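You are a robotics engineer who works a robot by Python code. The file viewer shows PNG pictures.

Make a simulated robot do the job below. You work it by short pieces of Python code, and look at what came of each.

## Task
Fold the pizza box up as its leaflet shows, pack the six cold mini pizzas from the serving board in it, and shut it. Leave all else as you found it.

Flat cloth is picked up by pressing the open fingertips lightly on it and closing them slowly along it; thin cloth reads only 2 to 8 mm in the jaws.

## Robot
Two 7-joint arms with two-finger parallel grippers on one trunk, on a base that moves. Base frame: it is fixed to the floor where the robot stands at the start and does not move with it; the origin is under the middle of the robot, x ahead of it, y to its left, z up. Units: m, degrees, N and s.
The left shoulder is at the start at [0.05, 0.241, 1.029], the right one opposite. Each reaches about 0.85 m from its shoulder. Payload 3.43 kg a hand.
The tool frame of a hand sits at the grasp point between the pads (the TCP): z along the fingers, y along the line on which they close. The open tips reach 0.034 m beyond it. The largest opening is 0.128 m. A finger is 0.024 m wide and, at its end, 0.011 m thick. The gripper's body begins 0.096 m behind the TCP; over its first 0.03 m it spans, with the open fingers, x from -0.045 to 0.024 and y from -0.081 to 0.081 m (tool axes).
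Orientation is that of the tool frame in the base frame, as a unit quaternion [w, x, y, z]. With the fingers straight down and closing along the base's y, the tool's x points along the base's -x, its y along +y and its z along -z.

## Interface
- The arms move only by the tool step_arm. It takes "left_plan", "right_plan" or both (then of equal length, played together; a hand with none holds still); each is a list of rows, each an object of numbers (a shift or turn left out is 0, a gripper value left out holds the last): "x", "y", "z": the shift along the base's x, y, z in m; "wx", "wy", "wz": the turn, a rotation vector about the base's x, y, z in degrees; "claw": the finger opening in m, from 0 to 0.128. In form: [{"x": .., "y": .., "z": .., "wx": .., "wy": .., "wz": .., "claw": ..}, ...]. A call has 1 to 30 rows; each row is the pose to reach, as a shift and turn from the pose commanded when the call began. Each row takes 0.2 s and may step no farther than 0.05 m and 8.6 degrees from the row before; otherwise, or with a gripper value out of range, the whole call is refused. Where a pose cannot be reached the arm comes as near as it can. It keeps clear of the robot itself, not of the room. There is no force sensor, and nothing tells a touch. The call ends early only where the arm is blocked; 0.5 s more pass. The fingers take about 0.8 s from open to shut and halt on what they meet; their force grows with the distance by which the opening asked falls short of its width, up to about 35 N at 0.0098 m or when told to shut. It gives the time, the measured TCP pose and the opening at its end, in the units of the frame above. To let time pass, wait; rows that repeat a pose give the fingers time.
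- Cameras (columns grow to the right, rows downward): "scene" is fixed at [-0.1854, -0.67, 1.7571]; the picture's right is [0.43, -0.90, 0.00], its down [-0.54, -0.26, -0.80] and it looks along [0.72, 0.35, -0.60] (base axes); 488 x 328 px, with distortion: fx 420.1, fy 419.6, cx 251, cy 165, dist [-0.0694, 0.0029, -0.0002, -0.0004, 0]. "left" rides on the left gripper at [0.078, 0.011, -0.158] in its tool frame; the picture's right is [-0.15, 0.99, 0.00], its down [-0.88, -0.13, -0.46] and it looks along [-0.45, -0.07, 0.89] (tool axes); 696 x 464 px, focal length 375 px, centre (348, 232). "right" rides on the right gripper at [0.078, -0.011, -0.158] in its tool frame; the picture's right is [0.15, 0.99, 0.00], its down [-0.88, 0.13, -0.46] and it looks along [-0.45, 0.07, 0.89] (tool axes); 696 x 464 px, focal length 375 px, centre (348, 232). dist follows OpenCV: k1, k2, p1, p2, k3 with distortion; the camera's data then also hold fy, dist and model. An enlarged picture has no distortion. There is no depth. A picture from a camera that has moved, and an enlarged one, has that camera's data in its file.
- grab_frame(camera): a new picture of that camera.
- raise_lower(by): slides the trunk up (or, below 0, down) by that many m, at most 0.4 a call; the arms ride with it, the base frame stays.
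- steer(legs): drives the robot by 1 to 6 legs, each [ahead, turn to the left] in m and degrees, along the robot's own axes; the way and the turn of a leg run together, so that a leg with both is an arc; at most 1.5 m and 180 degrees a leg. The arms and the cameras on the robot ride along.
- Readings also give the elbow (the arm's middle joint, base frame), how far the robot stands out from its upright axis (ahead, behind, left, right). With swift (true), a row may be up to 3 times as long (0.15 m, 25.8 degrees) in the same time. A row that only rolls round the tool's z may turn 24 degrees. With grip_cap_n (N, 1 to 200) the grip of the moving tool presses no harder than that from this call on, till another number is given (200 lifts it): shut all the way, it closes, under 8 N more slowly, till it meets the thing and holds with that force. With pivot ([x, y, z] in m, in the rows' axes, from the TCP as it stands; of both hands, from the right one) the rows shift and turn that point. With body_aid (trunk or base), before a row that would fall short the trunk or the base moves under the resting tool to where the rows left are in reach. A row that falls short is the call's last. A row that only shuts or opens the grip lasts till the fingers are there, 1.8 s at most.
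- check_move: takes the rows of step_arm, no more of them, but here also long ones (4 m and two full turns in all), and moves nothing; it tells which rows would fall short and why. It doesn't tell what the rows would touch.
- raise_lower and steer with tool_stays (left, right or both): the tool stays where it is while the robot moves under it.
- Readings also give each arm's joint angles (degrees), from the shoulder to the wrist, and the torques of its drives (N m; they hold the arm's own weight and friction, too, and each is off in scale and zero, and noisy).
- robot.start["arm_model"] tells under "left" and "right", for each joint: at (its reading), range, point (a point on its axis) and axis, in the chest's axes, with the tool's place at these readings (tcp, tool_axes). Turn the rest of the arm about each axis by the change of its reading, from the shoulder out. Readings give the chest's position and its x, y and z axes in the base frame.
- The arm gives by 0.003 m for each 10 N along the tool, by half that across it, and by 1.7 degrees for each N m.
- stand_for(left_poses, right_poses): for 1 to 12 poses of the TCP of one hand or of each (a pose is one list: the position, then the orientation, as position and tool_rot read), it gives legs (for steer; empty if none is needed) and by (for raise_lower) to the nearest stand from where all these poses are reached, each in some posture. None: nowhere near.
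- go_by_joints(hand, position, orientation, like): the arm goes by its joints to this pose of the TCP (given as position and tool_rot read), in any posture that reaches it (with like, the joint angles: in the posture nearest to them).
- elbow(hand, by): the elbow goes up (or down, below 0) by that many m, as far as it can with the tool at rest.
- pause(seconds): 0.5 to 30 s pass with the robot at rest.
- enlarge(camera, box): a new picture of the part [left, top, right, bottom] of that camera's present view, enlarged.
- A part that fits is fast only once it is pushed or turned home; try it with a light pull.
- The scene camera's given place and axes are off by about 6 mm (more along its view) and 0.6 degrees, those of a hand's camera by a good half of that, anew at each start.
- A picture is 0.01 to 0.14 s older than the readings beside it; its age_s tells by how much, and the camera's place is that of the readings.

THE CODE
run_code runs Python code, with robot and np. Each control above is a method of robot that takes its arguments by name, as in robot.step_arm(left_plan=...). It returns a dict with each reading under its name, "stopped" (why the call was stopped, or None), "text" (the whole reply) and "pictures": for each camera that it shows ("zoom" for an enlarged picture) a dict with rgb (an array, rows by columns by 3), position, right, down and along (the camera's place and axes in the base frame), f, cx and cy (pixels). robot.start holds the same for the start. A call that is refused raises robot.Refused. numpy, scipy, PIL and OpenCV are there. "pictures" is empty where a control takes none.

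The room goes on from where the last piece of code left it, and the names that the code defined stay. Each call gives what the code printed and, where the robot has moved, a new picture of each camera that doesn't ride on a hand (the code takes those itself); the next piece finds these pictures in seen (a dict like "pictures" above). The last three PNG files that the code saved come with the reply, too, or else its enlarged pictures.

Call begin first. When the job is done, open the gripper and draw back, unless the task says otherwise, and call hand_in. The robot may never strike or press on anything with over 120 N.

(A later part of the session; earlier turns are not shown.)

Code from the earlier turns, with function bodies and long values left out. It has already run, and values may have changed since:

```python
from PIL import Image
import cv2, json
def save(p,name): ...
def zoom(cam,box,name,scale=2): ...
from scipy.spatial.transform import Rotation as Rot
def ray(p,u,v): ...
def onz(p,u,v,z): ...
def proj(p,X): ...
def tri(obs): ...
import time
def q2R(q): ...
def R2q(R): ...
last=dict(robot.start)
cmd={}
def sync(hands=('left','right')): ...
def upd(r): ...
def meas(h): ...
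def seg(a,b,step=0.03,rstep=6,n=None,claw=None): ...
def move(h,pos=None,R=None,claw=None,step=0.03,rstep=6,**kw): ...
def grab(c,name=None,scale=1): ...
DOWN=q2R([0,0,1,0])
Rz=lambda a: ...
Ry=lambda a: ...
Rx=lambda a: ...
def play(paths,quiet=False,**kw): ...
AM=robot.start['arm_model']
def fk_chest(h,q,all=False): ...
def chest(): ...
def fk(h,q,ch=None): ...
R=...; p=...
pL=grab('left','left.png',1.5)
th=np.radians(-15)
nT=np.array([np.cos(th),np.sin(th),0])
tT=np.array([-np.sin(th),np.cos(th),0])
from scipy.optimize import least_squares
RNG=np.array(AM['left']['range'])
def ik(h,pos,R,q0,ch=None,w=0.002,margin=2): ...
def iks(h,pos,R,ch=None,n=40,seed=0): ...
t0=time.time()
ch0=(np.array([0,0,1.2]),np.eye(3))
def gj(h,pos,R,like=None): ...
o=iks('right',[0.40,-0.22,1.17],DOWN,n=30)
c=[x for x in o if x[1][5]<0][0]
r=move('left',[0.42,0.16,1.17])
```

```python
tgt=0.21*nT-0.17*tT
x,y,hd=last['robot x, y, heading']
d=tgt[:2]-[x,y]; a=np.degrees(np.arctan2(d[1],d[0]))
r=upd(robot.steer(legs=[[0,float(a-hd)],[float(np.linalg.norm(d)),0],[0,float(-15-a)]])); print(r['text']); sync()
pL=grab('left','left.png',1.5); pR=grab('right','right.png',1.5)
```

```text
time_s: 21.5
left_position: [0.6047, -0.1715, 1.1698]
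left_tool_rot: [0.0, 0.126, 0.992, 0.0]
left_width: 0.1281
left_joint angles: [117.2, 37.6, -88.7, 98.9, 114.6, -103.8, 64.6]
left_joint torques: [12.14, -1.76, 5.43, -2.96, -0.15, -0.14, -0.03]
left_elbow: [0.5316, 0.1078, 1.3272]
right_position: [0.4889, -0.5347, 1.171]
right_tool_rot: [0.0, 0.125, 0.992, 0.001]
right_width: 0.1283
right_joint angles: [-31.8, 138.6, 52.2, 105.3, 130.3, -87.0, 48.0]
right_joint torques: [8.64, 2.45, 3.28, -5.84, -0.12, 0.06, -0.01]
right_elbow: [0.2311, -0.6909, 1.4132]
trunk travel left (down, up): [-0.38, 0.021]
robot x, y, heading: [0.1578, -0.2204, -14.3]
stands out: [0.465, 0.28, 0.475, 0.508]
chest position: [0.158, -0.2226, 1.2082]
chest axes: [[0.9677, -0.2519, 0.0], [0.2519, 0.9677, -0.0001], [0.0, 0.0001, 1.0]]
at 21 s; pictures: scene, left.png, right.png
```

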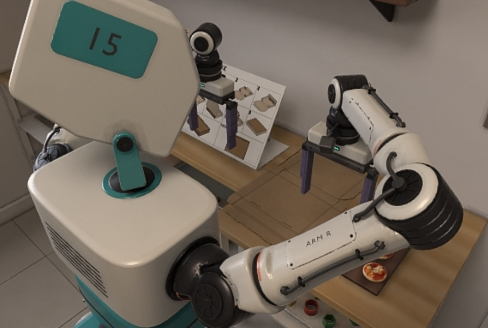

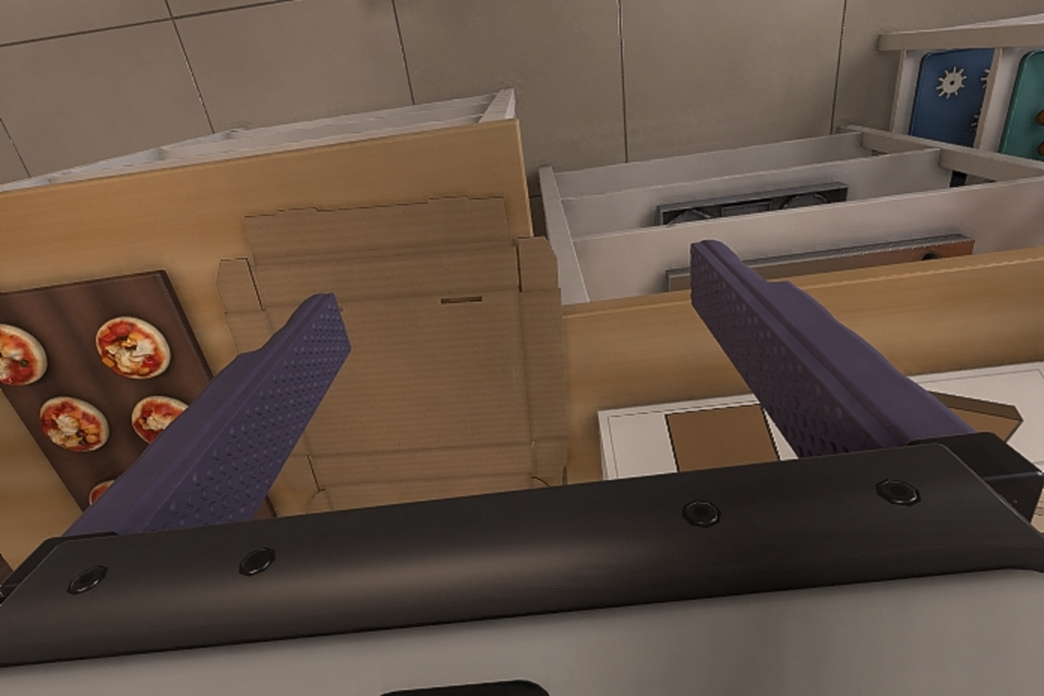

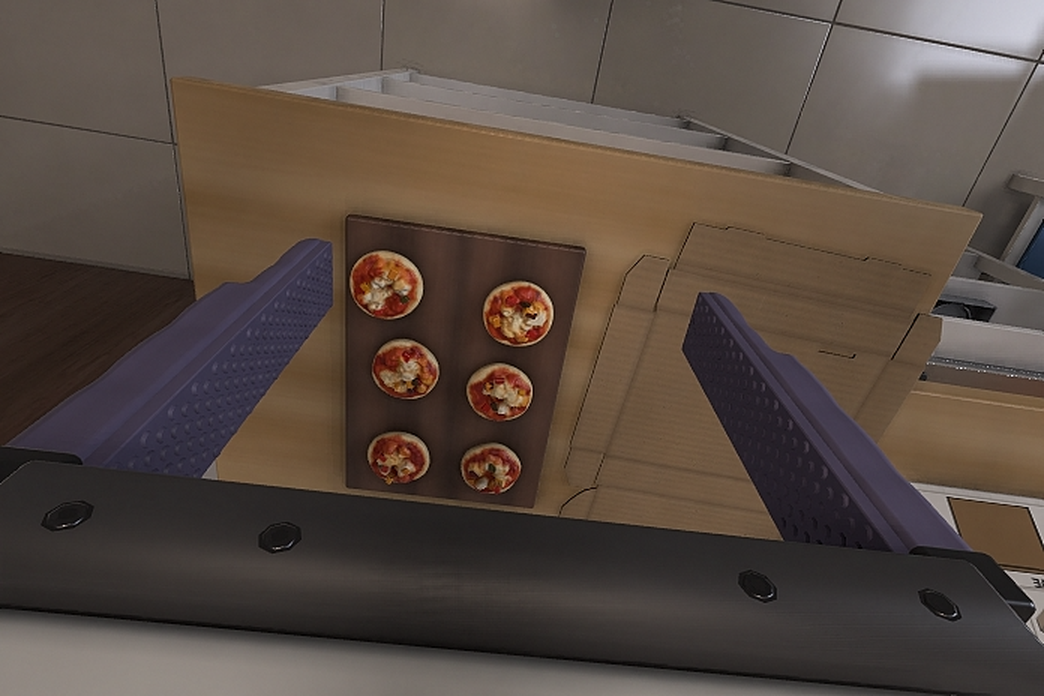

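```python
RT=Rz(-15); RTi=RT.inv()
W=lambda p:RT.apply(np.array(p,float)); T=lambda p:RTi.apply(np.array(p,float))
def meas(h): return T(last[h+'_position']),RTi*q2R(last[h+'_tool_rot'])
def sync(hands=('left','right')):
    for h in hands: cmd[h]=list(meas(h))
sync()
def chest(): return T(last['chest position']),RTi.as_matrix()@np.array(last['chest axes']).T
def picT(p):
    p=dict(p)
    for k in ['position','right','down','along']: p[k]=T(p[k])
    return p
def rows_of(h,P):
    p0,R0=cmd[h]; rows=[]
    for e in P:
        d=W(e[0]-p0); w=W(np.degrees((e[1]*R0.inv()).as_rotvec()))
        row=dict(x=float(d[0]),y=float(d[1]),z=float(d[2]),wx=float(w[0]),wy=float(w[1]),wz=float(w[2]))
        if len(e)>2 and e[2] is not None: row['claw']=float(e[2])
        rows.append(row)
    return rows
def stat(h):
    p,R=meas(h); print(h,'at',p,'err mm',np.round((p-cmd[h][0])*1000,1),'rot err',round(np.degrees((R*cmd[h][1].inv()).magnitude()),2),'w',last[h+'_width'],'q',np.round(last[h+'_joint angles']).astype(int))
def play(paths,quiet=False,**kw):
    n=len(next(iter(paths.values()))); r=None; i=0
    while i<n:
        j=min(n,i+30)
        # keep the total turn of one call under 170 deg
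        for h,P in paths.items():
            tot=0;prev=cmd[h][1]
            for k in range(i,j):
                tot+=np.degrees((P[k][1]*prev.inv()).magnitude());prev=P[k][1]
                if tot>170: j=k;break
        args={h+'_plan':rows_of(h,P[i:j]) for h,P in paths.items()}
        r=upd(robot.step_arm(**args,**kw))
        for h,P in paths.items():
            e=P[j-1]; cmd[h]=[np.array(e[0],float),e[1]]
        if r['stopped'] or 'out of reach' in r['text']:
            print('!!! STOPPED/SHORT',r['stopped']); print('\n'.join(l for l in r['text'].split('\n') if 'reach' in l or 'block' in l or 'stop' in l or 'angles' in l)); sync(list(paths)); r['bad']=True
            for h in paths: stat(h)
            raise RuntimeError('move fell short')
        i=j
    if not quiet:
        for h in paths: stat(h)
    return r
def gj(h,pos,R,like=None):
    kw=dict(hand=h,position=[float(x) for x in W(pos)],orientation=R2q(RT*R))
    if like is not None: kw['like']=[float(x) for x in like]
    r=upd(robot.go_by_joints(**kw)); 
    if r['stopped']: print(r['text']); sync([h]); raise RuntimeError('gj stopped')
    cmd[h]=[np.array(pos,float),R]; stat(h)
    return r
CAL={}
def grab(c,name=None,scale=1.5,box=None,rot=False):
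    p=robot.grab_frame(camera=c)['pictures'][c] if box is None else robot.enlarge(camera=c,box=[int(x) for x in box])['pictures']['zoom']
    p=picT(p); p['cam']=c
    if c!='scene': p['tool']=meas(c)
    if c in CAL: p=applycal(p,CAL[c])
    if name: show(p,name,scale)
    return p
def applycal(p,x):
    p=dict(p); M=np.array([p['right'],p['down'],p['along']]).T
    if 'raw' not in p: p['raw']=(p['position'].copy(),M.copy())
    pos,M=p['raw']
    Rt=p['tool'][1].as_matrix() if 'tool' in p else np.eye(3)
    M2=Rt@Rot.from_rotvec(x[3:6]).as_matrix()@Rt.T@M
    p['position']=pos+Rt@x[:3]; p['right'],p['down'],p['along']=M2.T
    return p
def show(p,name,scale=1.5):
    im=Image.fromarray(p['rgb'])
    if scale!=1: im=im.resize((int(im.width*scale),int(im.height*scale)),Image.LANCZOS)
    im.save(name)
print(chest(),cmd)
for h,b in [('right',-0.3),('left',-0.05)]:
    o=iks(h,[0.68,b,1.02],DOWN,n=30)
    for m,q,e in o[:5]: print(h,round(m),np.round(q),e)
```

```text
(array([ 0.2102, -0.1741,  1.2082]), array([[ 0.9999, -0.0071, -0.    ],
       [ 0.0071,  0.9999,  0.0001],
       [ 0.    , -0.0001,  1.    ]])) {'left': [array([ 0.6285, -0.0091,  1.1698]), Rotation.from_matrix(array([[-1.    , -0.0091,  0.    ],
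                            [-0.0091,  1.    ,  0.    ],
                            [-0.    ,  0.    , -1.    ]]))], 'right': [array([ 0.6106, -0.3899,  1.171 ]), Rotation.from_matrix(array([[-0.9999, -0.0111, -0.0003],
                            [-0.0111,  0.9999,  0.002 ],
                            [ 0.0003,  0.002 , -1.    ]]))]}
right 23 [  98.   32.  -92.   96.  -83.   92. -116.] [ 0.533 -0.562  1.245]
right 22 [  97.   32.  -90.   96.  -84.   93. -115.] [ 0.5336 -0.5621  1.2403]
right 18 [ 125.   23. -129.   96.  -58.   66. -125.] [ 0.5077 -0.5204  1.3662]
right 13 [  86.   31.  -76.   96.  -92.  102. -115.] [ 0.5376 -0.5574  1.1941]
right 12 [ 129.   20. -135.   96.  -53.   63. -127.] [ 0.5022 -0.5069  1.3823]
left 24 [  98.   31.  -92.   95.  -83.   91. -116.] [0.5311 0.2112 1.2465]
left 23 [  97.   31.  -91.   95.  -84.   92. -116.] [0.5317 0.2113 1.2422]
left 18 [ 125.   22. -129.   95.  -57.   66. -125.] [0.5057 0.1687 1.3667]
left 13 [  87.   30.  -77.   95.   88. -102.   65.] [0.5358 0.2069 1.1962]
left 13 [  86.   30.  -77.   95.  -92.  102. -115.] [0.5358 0.2068 1.1952]
at 21 s; pictures: none, as the robot has not moved
```

```python
views={'left':[],'right':[]}
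r=gj('right',[0.66,-0.48,1.08],DOWN,[90,32,-80,96,90,-98,65])
views['right'].append(grab('right'))
for pos,R in [([0.68,-0.56,1.02],Rz(25)*Ry(-8)*DOWN),([0.74,-0.62,1.03],Rz(65)*DOWN),([0.70,-0.40,1.02],Rz(-35)*Ry(-5)*DOWN),([0.66,-0.45,1.0],Ry(-25)*DOWN),([0.76,-0.47,1.0],Ry(-4)*DOWN),([0.72,-0.33,1.03],Ry(-8)*DOWN)]:
    try: move('right',pos,R)
    except RuntimeError as e: print(e)
    views['right'].append(grab('right'))
ims=[v['rgb'] for v in views['right']]; ims+= [np.zeros_like(ims[0])]*(8-len(ims))
Image.fromarray(np.vstack([np.hstack(ims[i:i+2]) for i in range(0,8,2)])).save('a.png')
```

```text
right at [ 0.6608 -0.4796  1.0808] err mm [0.8 0.4 0.8] rot err 0.29 w 0.1283 q [  92   58  -74  102   95 -107   44]
right at [ 0.6813 -0.5599  1.0184] err mm [ 1.3  0.1 -1.6] rot err 0.17 w 0.1283 q [ 82  71 -74 100  89 -91   4]
right at [ 0.7405 -0.6191  1.0301] err mm [0.5 0.9 0.1] rot err 0.33 w 0.1283 q [  88   57  -77   70   85 -100  -53]
right at [ 0.7012 -0.3973  1.0209] err mm [1.2 2.7 0.9] rot err 0.28 w 0.1283 q [  85   44  -76  100   83 -101   89]
right at [ 0.6608 -0.4492  0.9986] err mm [ 0.8  0.8 -1.4] rot err 0.12 w 0.1283 q [ 77  69 -76 129  66 -81  60]
right at [ 0.7593 -0.4703  0.9997] err mm [-0.7 -0.3 -0.3] rot err 0.56 w 0.1283 q [ 86  47 -79  82  84 -94  35]
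right at [ 0.719  -0.3308  1.029 ] err mm [-1.  -0.8 -1. ] rot err 0.25 w 0.1283 q [ 86  36 -77  97  81 -97  60]
at 38 s; pictures: scene, a.png
```

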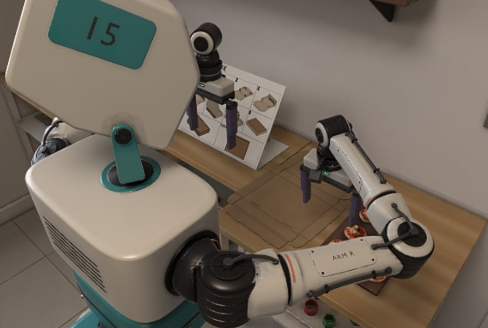

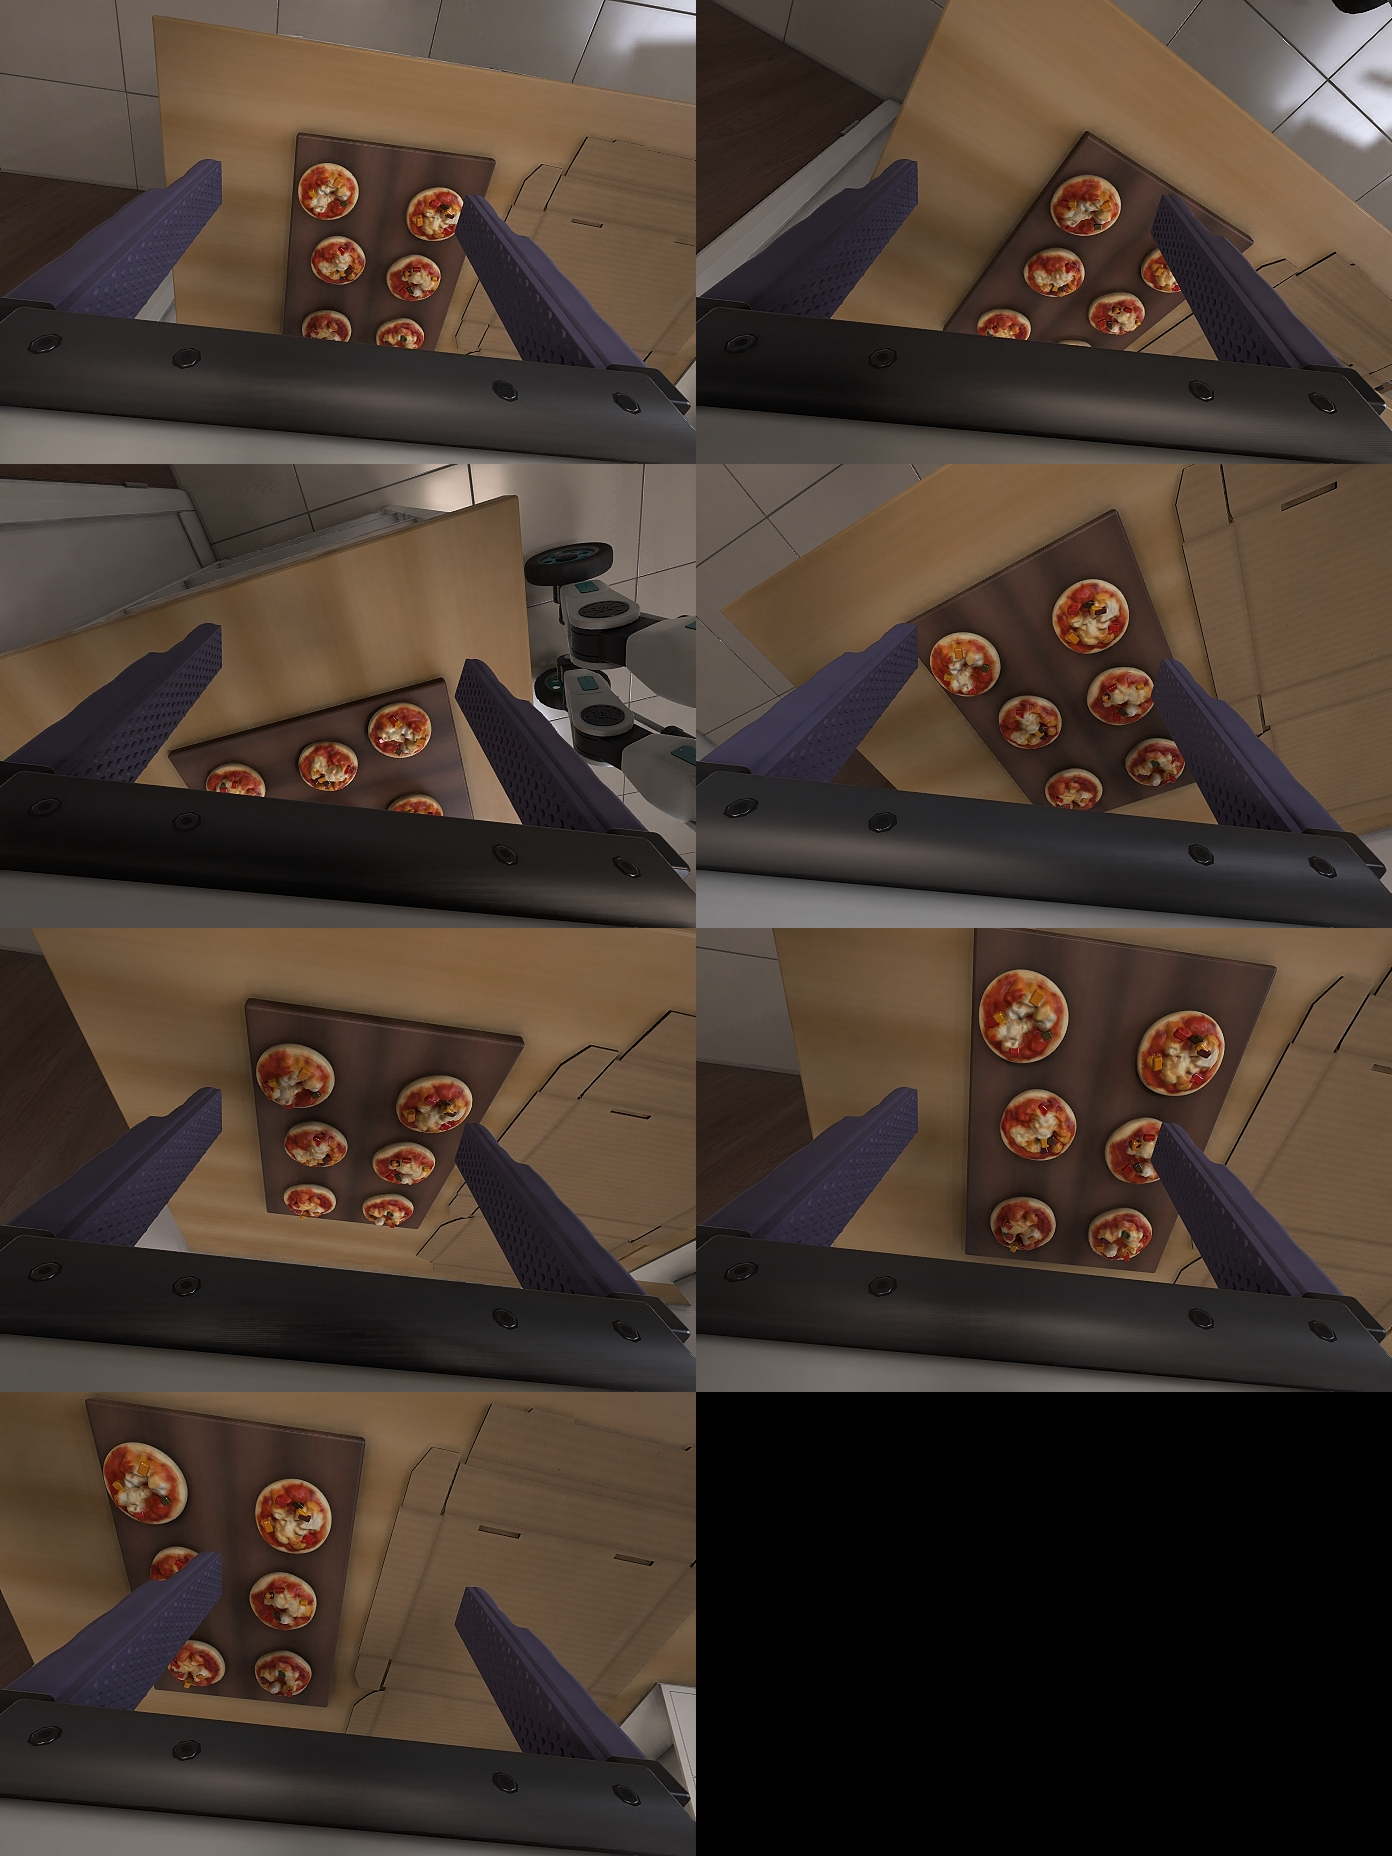

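```python
print('wheel',onz(views['right'][2],527,570-464,0.06))
move('right',[0.60,-0.62,1.10],DOWN)
move('left',[0.66,-0.12,1.10],DOWN)
views['left'].append(grab('left'))
for pos,R in [([0.70,-0.22,1.04],Rz(-25)*Ry(-12)*DOWN),([0.72,-0.33,1.03],Rz(-60)*Ry(-15)*DOWN),([0.76,-0.33,1.02],Rz(-90)*Ry(-20)*DOWN),([0.68,-0.33,1.03],Rz(-10)*Ry(-15)*DOWN),([0.74,-0.20,1.02],Rz(-20)*Ry(-5)*DOWN),([0.72,-0.14,1.06],Rz(0)*Ry(-15)*DOWN)]:
    try: move('left',pos,R)
    except RuntimeError as e: print(e)
    views['left'].append(grab('left'))
ims=[v['rgb'] for v in views['left']]; ims+= [np.zeros_like(ims[0])]*(8-len(ims))
Image.fromarray(np.vstack([np.hstack(ims[i:i+2]) for i in range(0,8,2)])).save('a.png')
```

```text
wheel [ 0.271  -0.3826  0.06  ]
right at [ 0.6    -0.619   1.0989] err mm [-0.   1.  -1.1] rot err 0.26 w 0.1283 q [  85   80  -65  104   94 -110   24]
left at [ 0.6618 -0.1195  1.0998] err mm [ 1.8  0.5 -0.2] rot err 0.05 w 0.1281 q [108  20 -93  91 107 -92  71]
left at [ 0.7024 -0.2203  1.0422] err mm [ 2.4 -0.3  2.2] rot err 0.14 w 0.1281 q [101   6 -96  83  92 -79  52]
left at [ 0.7185 -0.3302  1.0307] err mm [-1.5 -0.2  0.7] rot err 0.57 w 0.1281 q [ 96 -11 -92  58  95 -76   8]
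left at [ 0.7609 -0.3309  1.0212] err mm [ 0.9 -0.9  1.2] rot err 0.32 w 0.1281 q [ 90 -16 -85  35  99 -78 -41]
left at [ 0.6802 -0.3295  1.0314] err mm [0.2 0.5 1.4] rot err 0.38 w 0.1281 q [101 -15 -97  67  89 -80  72]
left at [ 0.7393 -0.1988  1.0201] err mm [-0.7  1.2  0.1] rot err 0.23 w 0.1281 q [ 97   3 -96  67  96 -83  43]
left at [ 0.721  -0.1405  1.0599] err mm [ 1.  -0.5 -0.1] rot err 0.21 w 0.1281 q [105  17 -98  91  90 -82  74]
at 53 s; pictures: scene, a.png
```

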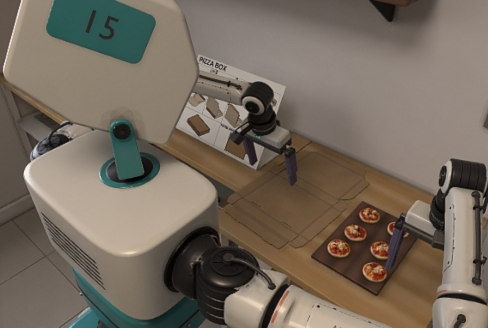

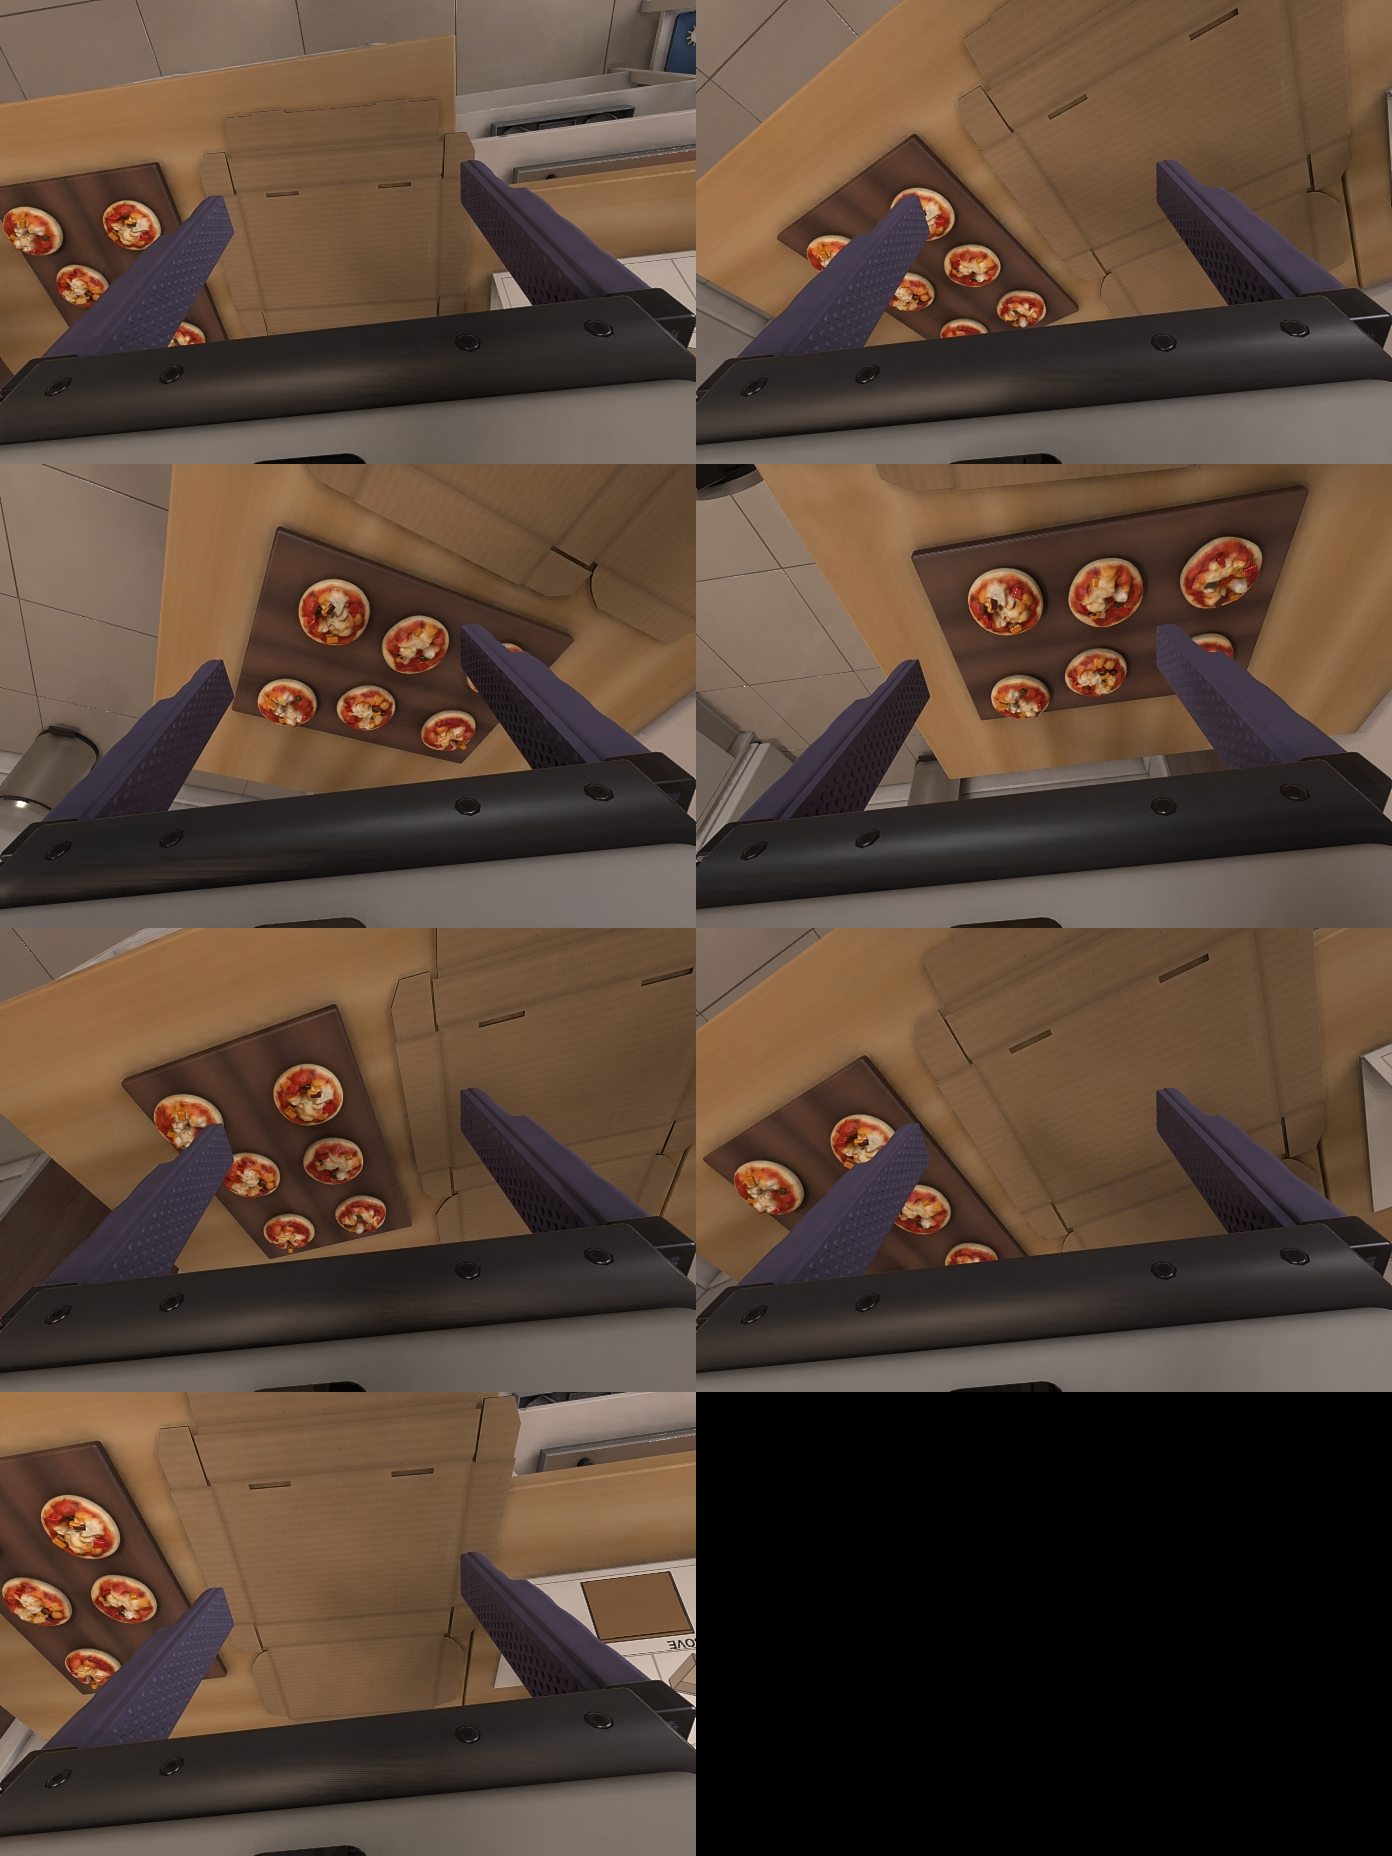

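```python
def ortho(p,z,a0,a1,b0,b1,res=0.0005):
    A=np.arange(a1,a0,-res); B=np.arange(b1,b0,-res)
    AA,BB=np.meshgrid(A,B,indexing='ij'); X=np.stack([AA.ravel(),BB.ravel(),np.full(AA.size,z)],1)
    uv=proj(p,X).astype(np.float32)
    bad=((X-p['position'])@p['along'])<0.01; uv[bad]=-100
    return cv2.remap(p['rgb'],uv[:,0].reshape(AA.shape)-0.5,uv[:,1].reshape(AA.shape)-0.5,cv2.INTER_CUBIC),uv.reshape(*AA.shape,2)
def gmask(cam):
    m=np.ones((464,696),np.uint8)*255
    if cam=='right': polys=[[(0,290),(150,180),(205,152),(228,155),(228,210),(140,315),(430,340),(505,345),(450,235),(460,188),(485,190),(540,235),(660,360),(696,385),(696,464),(0,464)]]
    else: polys=[[(0,380),(40,345),(150,235),(205,190),(228,190),(240,238),(175,340),(520,300),(455,200),(455,155),(485,155),(535,190),(650,282),(696,295),(696,464),(0,464)]]
    for P in polys: cv2.fillPoly(m,[np.array(P,np.int32)],0)
    return m
sv=grab('scene',box=[305,190,425,300])
allv=views['right']+views['left']+[sv]
sift=cv2.SIFT_create(contrastThreshold=0.015)
F=[]
for p in allv:
    im,uv=ortho(p,0.885,0.64,0.97,-0.63,-0.36,0.0004)
    m=gmask(p['cam']) if p['cam']!='scene' else np.ones(p['rgb'].shape[:2],np.uint8)*255
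    mm=cv2.remap(m,uv[...,0],uv[...,1],cv2.INTER_NEAREST); mm=cv2.erode(mm,np.ones((15,15),np.uint8))
    k,d=sift.detectAndCompute(cv2.cvtColor(im,cv2.COLOR_RGB2GRAY),mm)
    o=np.array([x.pt for x in k]); X=np.stack([0.97-o[:,1]*0.0004,-0.36-o[:,0]*0.0004,np.full(len(o),0.885)],1)
    F.append((o,d,proj(p,X)))
bf=cv2.BFMatcher(); M=[]
for i in range(len(allv)):
    for j in range(i+1,len(allv)):
        ms=[a for a,b in bf.knnMatch(F[i][1],F[j][1],k=2) if a.distance<0.7*b.distance and np.linalg.norm(F[i][0][a.queryIdx]-F[j][0][a.trainIdx])<60]
        if len(ms)>5: M.append((i,j,np.array([F[i][2][a.queryIdx] for a in ms]),np.array([F[j][2][a.trainIdx] for a in ms])))
print(len(M),sum(len(m[2]) for m in M))
# build tracks
from collections import defaultdict
par={}
def find(x):
    while par.setdefault(x,x)!=x: x=par[x]
    return x
for i,j,a,b in M:
    for u,v in zip(a,b): par[find((i,round(u[0],2),round(u[1],2)))]=find((j,round(v[0],2),round(v[1],2)))
tr=defaultdict(list)
for x in list(par): tr[find(x)].append(x)
tracks=[t for t in tr.values() if len(t)>=3 and len(set(x[0] for x in t))==len(t)]
print(len(tracks),np.bincount([x[0] for t in tracks for x in t]))
OI=np.array([x[0] for t in tracks for x in t]); OT=np.array([k for k,t in enumerate(tracks) for x in t]); OU=np.array([x[1:] for t in tracks for x in t])
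def resid(x,ret=False):
    ps=[applycal(p,x[{'right':0,'left':6,'scene':12}[p['cam']]:][:6]) for p in allv]
    ex=x[18:].reshape(-1,6)
    O=np.array([p['position'] for p in ps])+ex[:,:3]; Ms=np.array([Rot.from_rotvec(e[3:]).as_matrix()@np.array([p['right'],p['down'],p['along']]).T for p,e in zip(ps,ex)])
    f=np.array([p['f'] for p in ps]); c=np.array([[p['cx'],p['cy']] for p in ps])
    d=np.einsum('nij,nj->ni',Ms[OI],np.c_[(OU-c[OI])/f[OI,None],np.ones(len(OI))]); d/=np.linalg.norm(d,axis=1)[:,None]
    Pm=np.eye(3)-d[:,:,None]*d[:,None,:]
    A=np.zeros((len(tracks),3,3)); b=np.zeros((len(tracks),3)); np.add.at(A,OT,Pm); np.add.at(b,OT,np.einsum('nij,nj->ni',Pm,O[OI]))
    X=np.linalg.solve(A,b[...,None])[...,0]
    e=np.einsum('nij,nj->ni',Pm,X[OT]-O[OI])
    if ret: return X,e
    e=e/0.0005; n=np.linalg.norm(e,axis=1,keepdims=True); e=e*np.sqrt(np.log1p(n**2))/np.maximum(n,1e-9)
    pri=np.r_[x[:12]/np.tile([.002]*3+[.004]*3,2),x[12:18]/np.array([.006]*3+[.01]*3),(ex/np.array([.0005]*3+[.0015]*3)).ravel()]
    return np.r_[e.ravel(),pri]
x0=np.zeros(18+6*len(allv)); print(np.median(np.linalg.norm(resid(x0,True)[1],axis=1)))
s=least_squares(resid,x0,x_scale=0.001,max_nfev=30); X,e=resid(s.x,True); print(np.median(np.linalg.norm(e,axis=1)),s.x[:18].reshape(3,6),s.x[18:].reshape(-1,6),np.percentile(X[:,2],[5,25,50,75,95]),sep='\n')
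```

```text
80 5488
667 [288 140  42 312 152 254 277 182 149 301 166 258 139 212 183]
0.0015932718005230747
0.0001773818109574686
[[-0.0006  0.0029  0.0044  0.0005 -0.006   0.0059]
 [-0.0004  0.0029 -0.0002 -0.0014  0.0014 -0.0034]
 [-0.0075 -0.0017 -0.0048 -0.0025  0.0027  0.0022]]
[[ 0.0001 -0.0005 -0.0006 -0.0021  0.0007 -0.0004]
 [-0.0001  0.0004  0.      0.0018 -0.0002  0.0011]
 [-0.0004 -0.0004 -0.0001 -0.0011  0.001   0.0004]
 [-0.0004  0.0001  0.0001 -0.0002  0.0001  0.0004]
 [ 0.0007  0.      0.0001  0.0011 -0.0015 -0.0007]
 [ 0.0002 -0.0002  0.0003 -0.0006  0.0001 -0.    ]
 [-0.0001  0.0004  0.0001  0.0002 -0.0006 -0.001 ]
 [ 0.0002 -0.001  -0.0005  0.0005  0.0015  0.    ]
 [-0.0002  0.0003  0.0001  0.0008 -0.0002 -0.001 ]
 [ 0.0005 -0.0002  0.0002 -0.0007  0.0003  0.0009]
 [-0.0002  0.0001  0.0003 -0.0008  0.0006  0.0007]
 [ 0.0003  0.0003 -0.0003  0.0011  0.0003  0.0011]
 [-0.0003  0.0001  0.0004 -0.0017  0.0003 -0.0006]
 [-0.0001  0.0005 -0.0002  0.0004 -0.0004 -0.0005]
 [-0.0001 -0.     -0.     -0.0001  0.0001  0.    ]]
[0.8807 0.8836 0.8875 0.8896 0.8913]
at 53 s; pictures: 059_zoom.png
```

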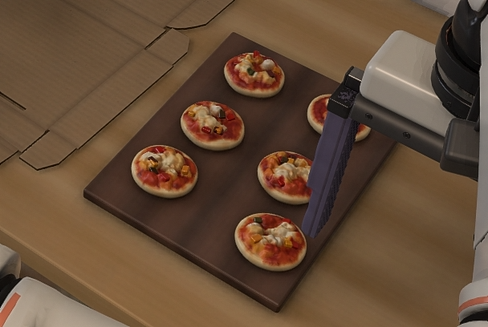

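```python
CAL={'right':s.x[:6].copy(),'left':s.x[6:12].copy(),'scene':s.x[12:18].copy()}
for h in views: views[h]=[applycal(p,CAL[h]) for p in views[h]]
from PIL import ImageDraw
def showortho(p,z,a0,a1,b0,b1,name,res=0.0005,tick=0.02,gain=1.0):
    im,_=ortho(p,z,a0,a1,b0,b1,res)
    if gain!=1: im=np.clip(im.astype(float)*gain,0,255).astype(np.uint8)
    im=Image.fromarray(im); d=ImageDraw.Draw(im)
    for a in np.arange(np.ceil(a0/tick-1e-6)*tick,a1,tick):
        y=(a1-a)/res; d.line([(0,y),(8,y)],fill=(0,255,255)); d.text((10,y-5),'%.3f'%a,fill=(0,255,255))
        for b in np.arange(np.ceil(b0/tick-1e-6)*tick,b1,tick):
            x=(b1-b)/res; d.point([(x,y),(x+1,y),(x-1,y),(x,y+1),(x,y-1)],fill=(0,255,255))
    for b in np.arange(np.ceil(b0/tick-1e-6)*tick,b1,tick):
        x=(b1-b)/res; d.line([(x,0),(x,8)],fill=(0,255,255)); d.text((x-14,10),'%.2f'%b,fill=(0,255,255))
    if name: im.save(name)
    return im
move('left',[0.74,-0.15,1.10],Ry(-3)*DOWN,claw=0.0)
robot.pause(seconds=0.5)
p1=grab('left'); 
showortho(p1,0.863,0.56,1.14,-0.38,0.08,'a.png',res=0.0005)
showortho(views['left'][0],0.863,0.56,1.0,-0.38,0.08,'b.png',res=0.0005)
show(p1,'c.png')
```

```text
left at [ 0.7401 -0.1505  1.1005] err mm [ 0.1 -0.5  0.5] rot err 0.21 w 0.0 q [105   8 -94  68 101 -93  59]
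at 54 s; pictures: scene, a.png, b.png, c.png
```

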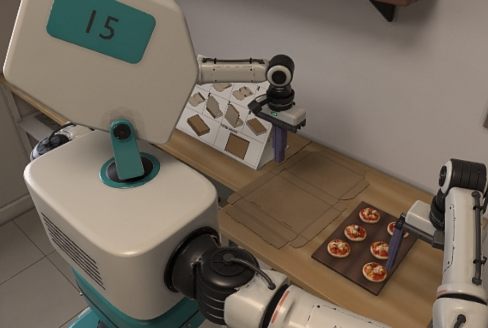

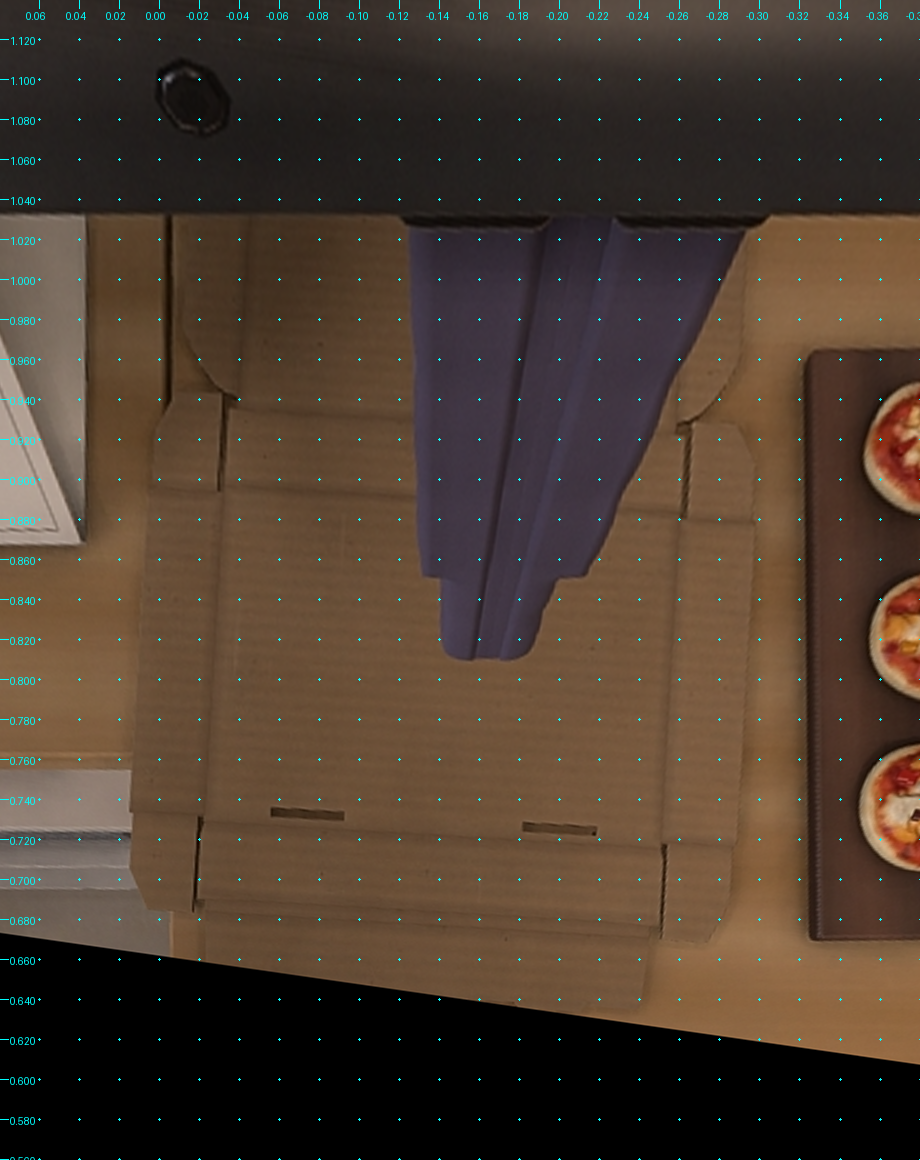

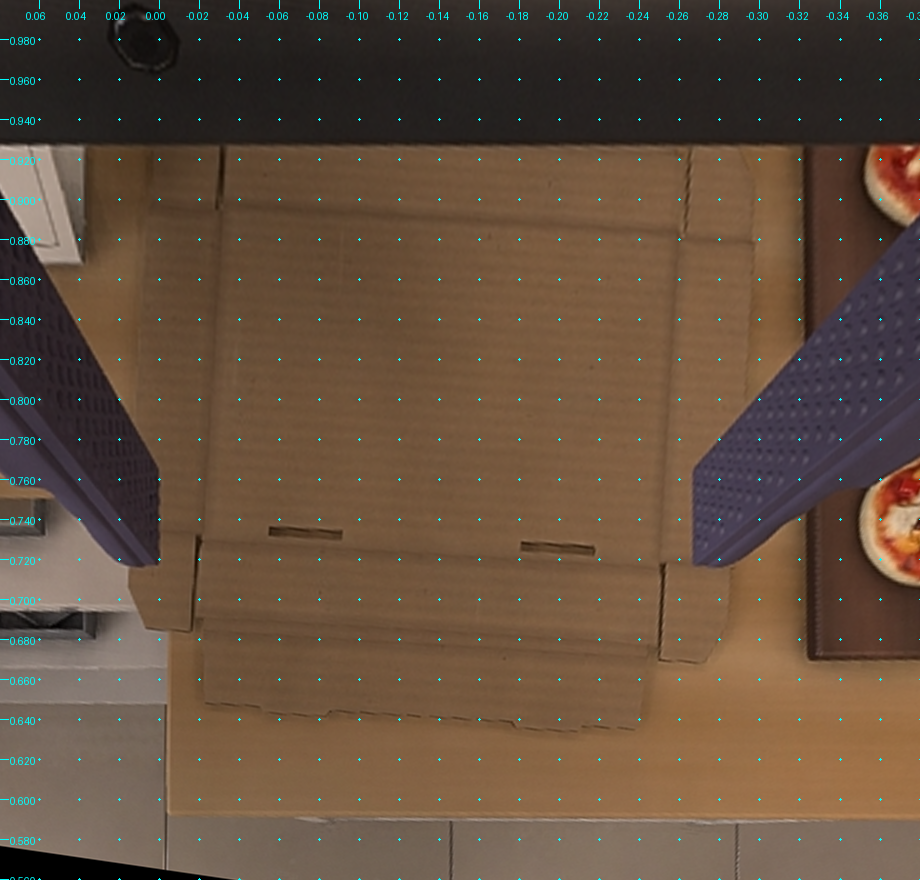

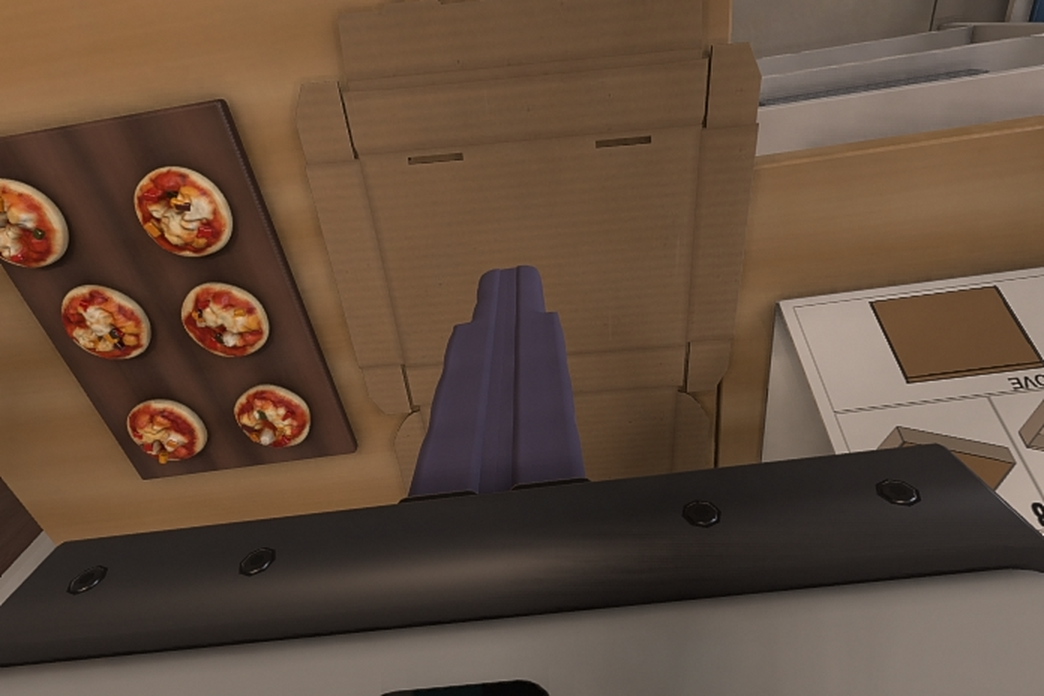

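```python
def hires(cam,nx=3,ny=2,box=(0,0,696,340)):
    # mosaic of enlarged tiles as one picture at 3x
    base=grab(cam); S=3
    H,Wd=base['rgb'].shape[:2]
    out=cv2.resize(base['rgb'],(Wd*S,H*S),interpolation=cv2.INTER_CUBIC)
    w=Wd//3; h=H//3
    for y in np.arange(box[1],box[3],h-4):
        for x in np.linspace(0,Wd-w,4):
            if x+w<box[0] or x>box[2]: continue
            y0=min(y,H-h); z=grab(cam,box=[x,y0,x+w,y0+h])
            k=base['f']*S/z['f']
            Mx=np.array([[k,0,base['cx']*S-k*z['cx']+0.5*k-0.5],[0,k,base['cy']*S-k*z['cy']+0.5*k-0.5]])
            Hm=np.array([[base['f']*S,0,base['cx']*S-.5],[0,base['f']*S,base['cy']*S-.5],[0,0,1]])@np.array([base['right'],base['down'],base['along']])@np.array([z['right'],z['down'],z['along']]).T@np.linalg.inv(np.array([[z['f'],0,z['cx']-.5],[0,z['f'],z['cy']-.5],[0,0,1]]))
            wv=cv2.warpPerspective(z['rgb'],Hm,(Wd*S,H*S),flags=cv2.INTER_CUBIC); m=cv2.warpPerspective(np.ones(z['rgb'].shape[:2],np.uint8),Hm,(Wd*S,H*S),flags=cv2.INTER_NEAREST)
            m=cv2.erode(m,np.ones((7,7),np.uint8))>0; out[m]=wv[m]
    p=dict(base); p['rgb']=out; p['f']=base['f']*S; p['cx']=base['cx']*S; p['cy']=base['cy']*S
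    return p
move('left',[0.70,-0.14,1.08],Ry(-8)*DOWN,claw=0.128); 
pH1=hires('left')
move('left',[0.76,-0.15,1.06],Ry(-22)*DOWN)
pH2=hires('left')
move('left',[0.66,-0.14,0.95],Ry(-42)*DOWN)
pH3=hires('left')
showortho(pH1,0.863,0.62,0.92,-0.31,0.03,'a.png',res=0.00025)
showortho(pH2,0.863,0.86,1.15,-0.32,0.02,'b.png',res=0.0003)
Image.fromarray(pH3['rgb'][:1000][::-1,::-1]).save('c.png')
```

```text
left at [ 0.7016 -0.1412  1.0798] err mm [ 1.6 -1.2 -0.2] rot err 0.28 w 0.128 q [106  16 -96  88  98 -87  71]
left at [ 0.7609 -0.1512  1.0614] err mm [ 0.9 -1.2  1.4] rot err 0.13 w 0.128 q [104  14 -99  86  83 -78  74]
left at [ 0.6606 -0.1408  0.951 ] err mm [ 0.6 -0.8  1. ] rot err 0.23 w 0.128 q [  97   13 -117  121   42  -82  119]
at 58 s; pictures: scene, a.png, b.png
```

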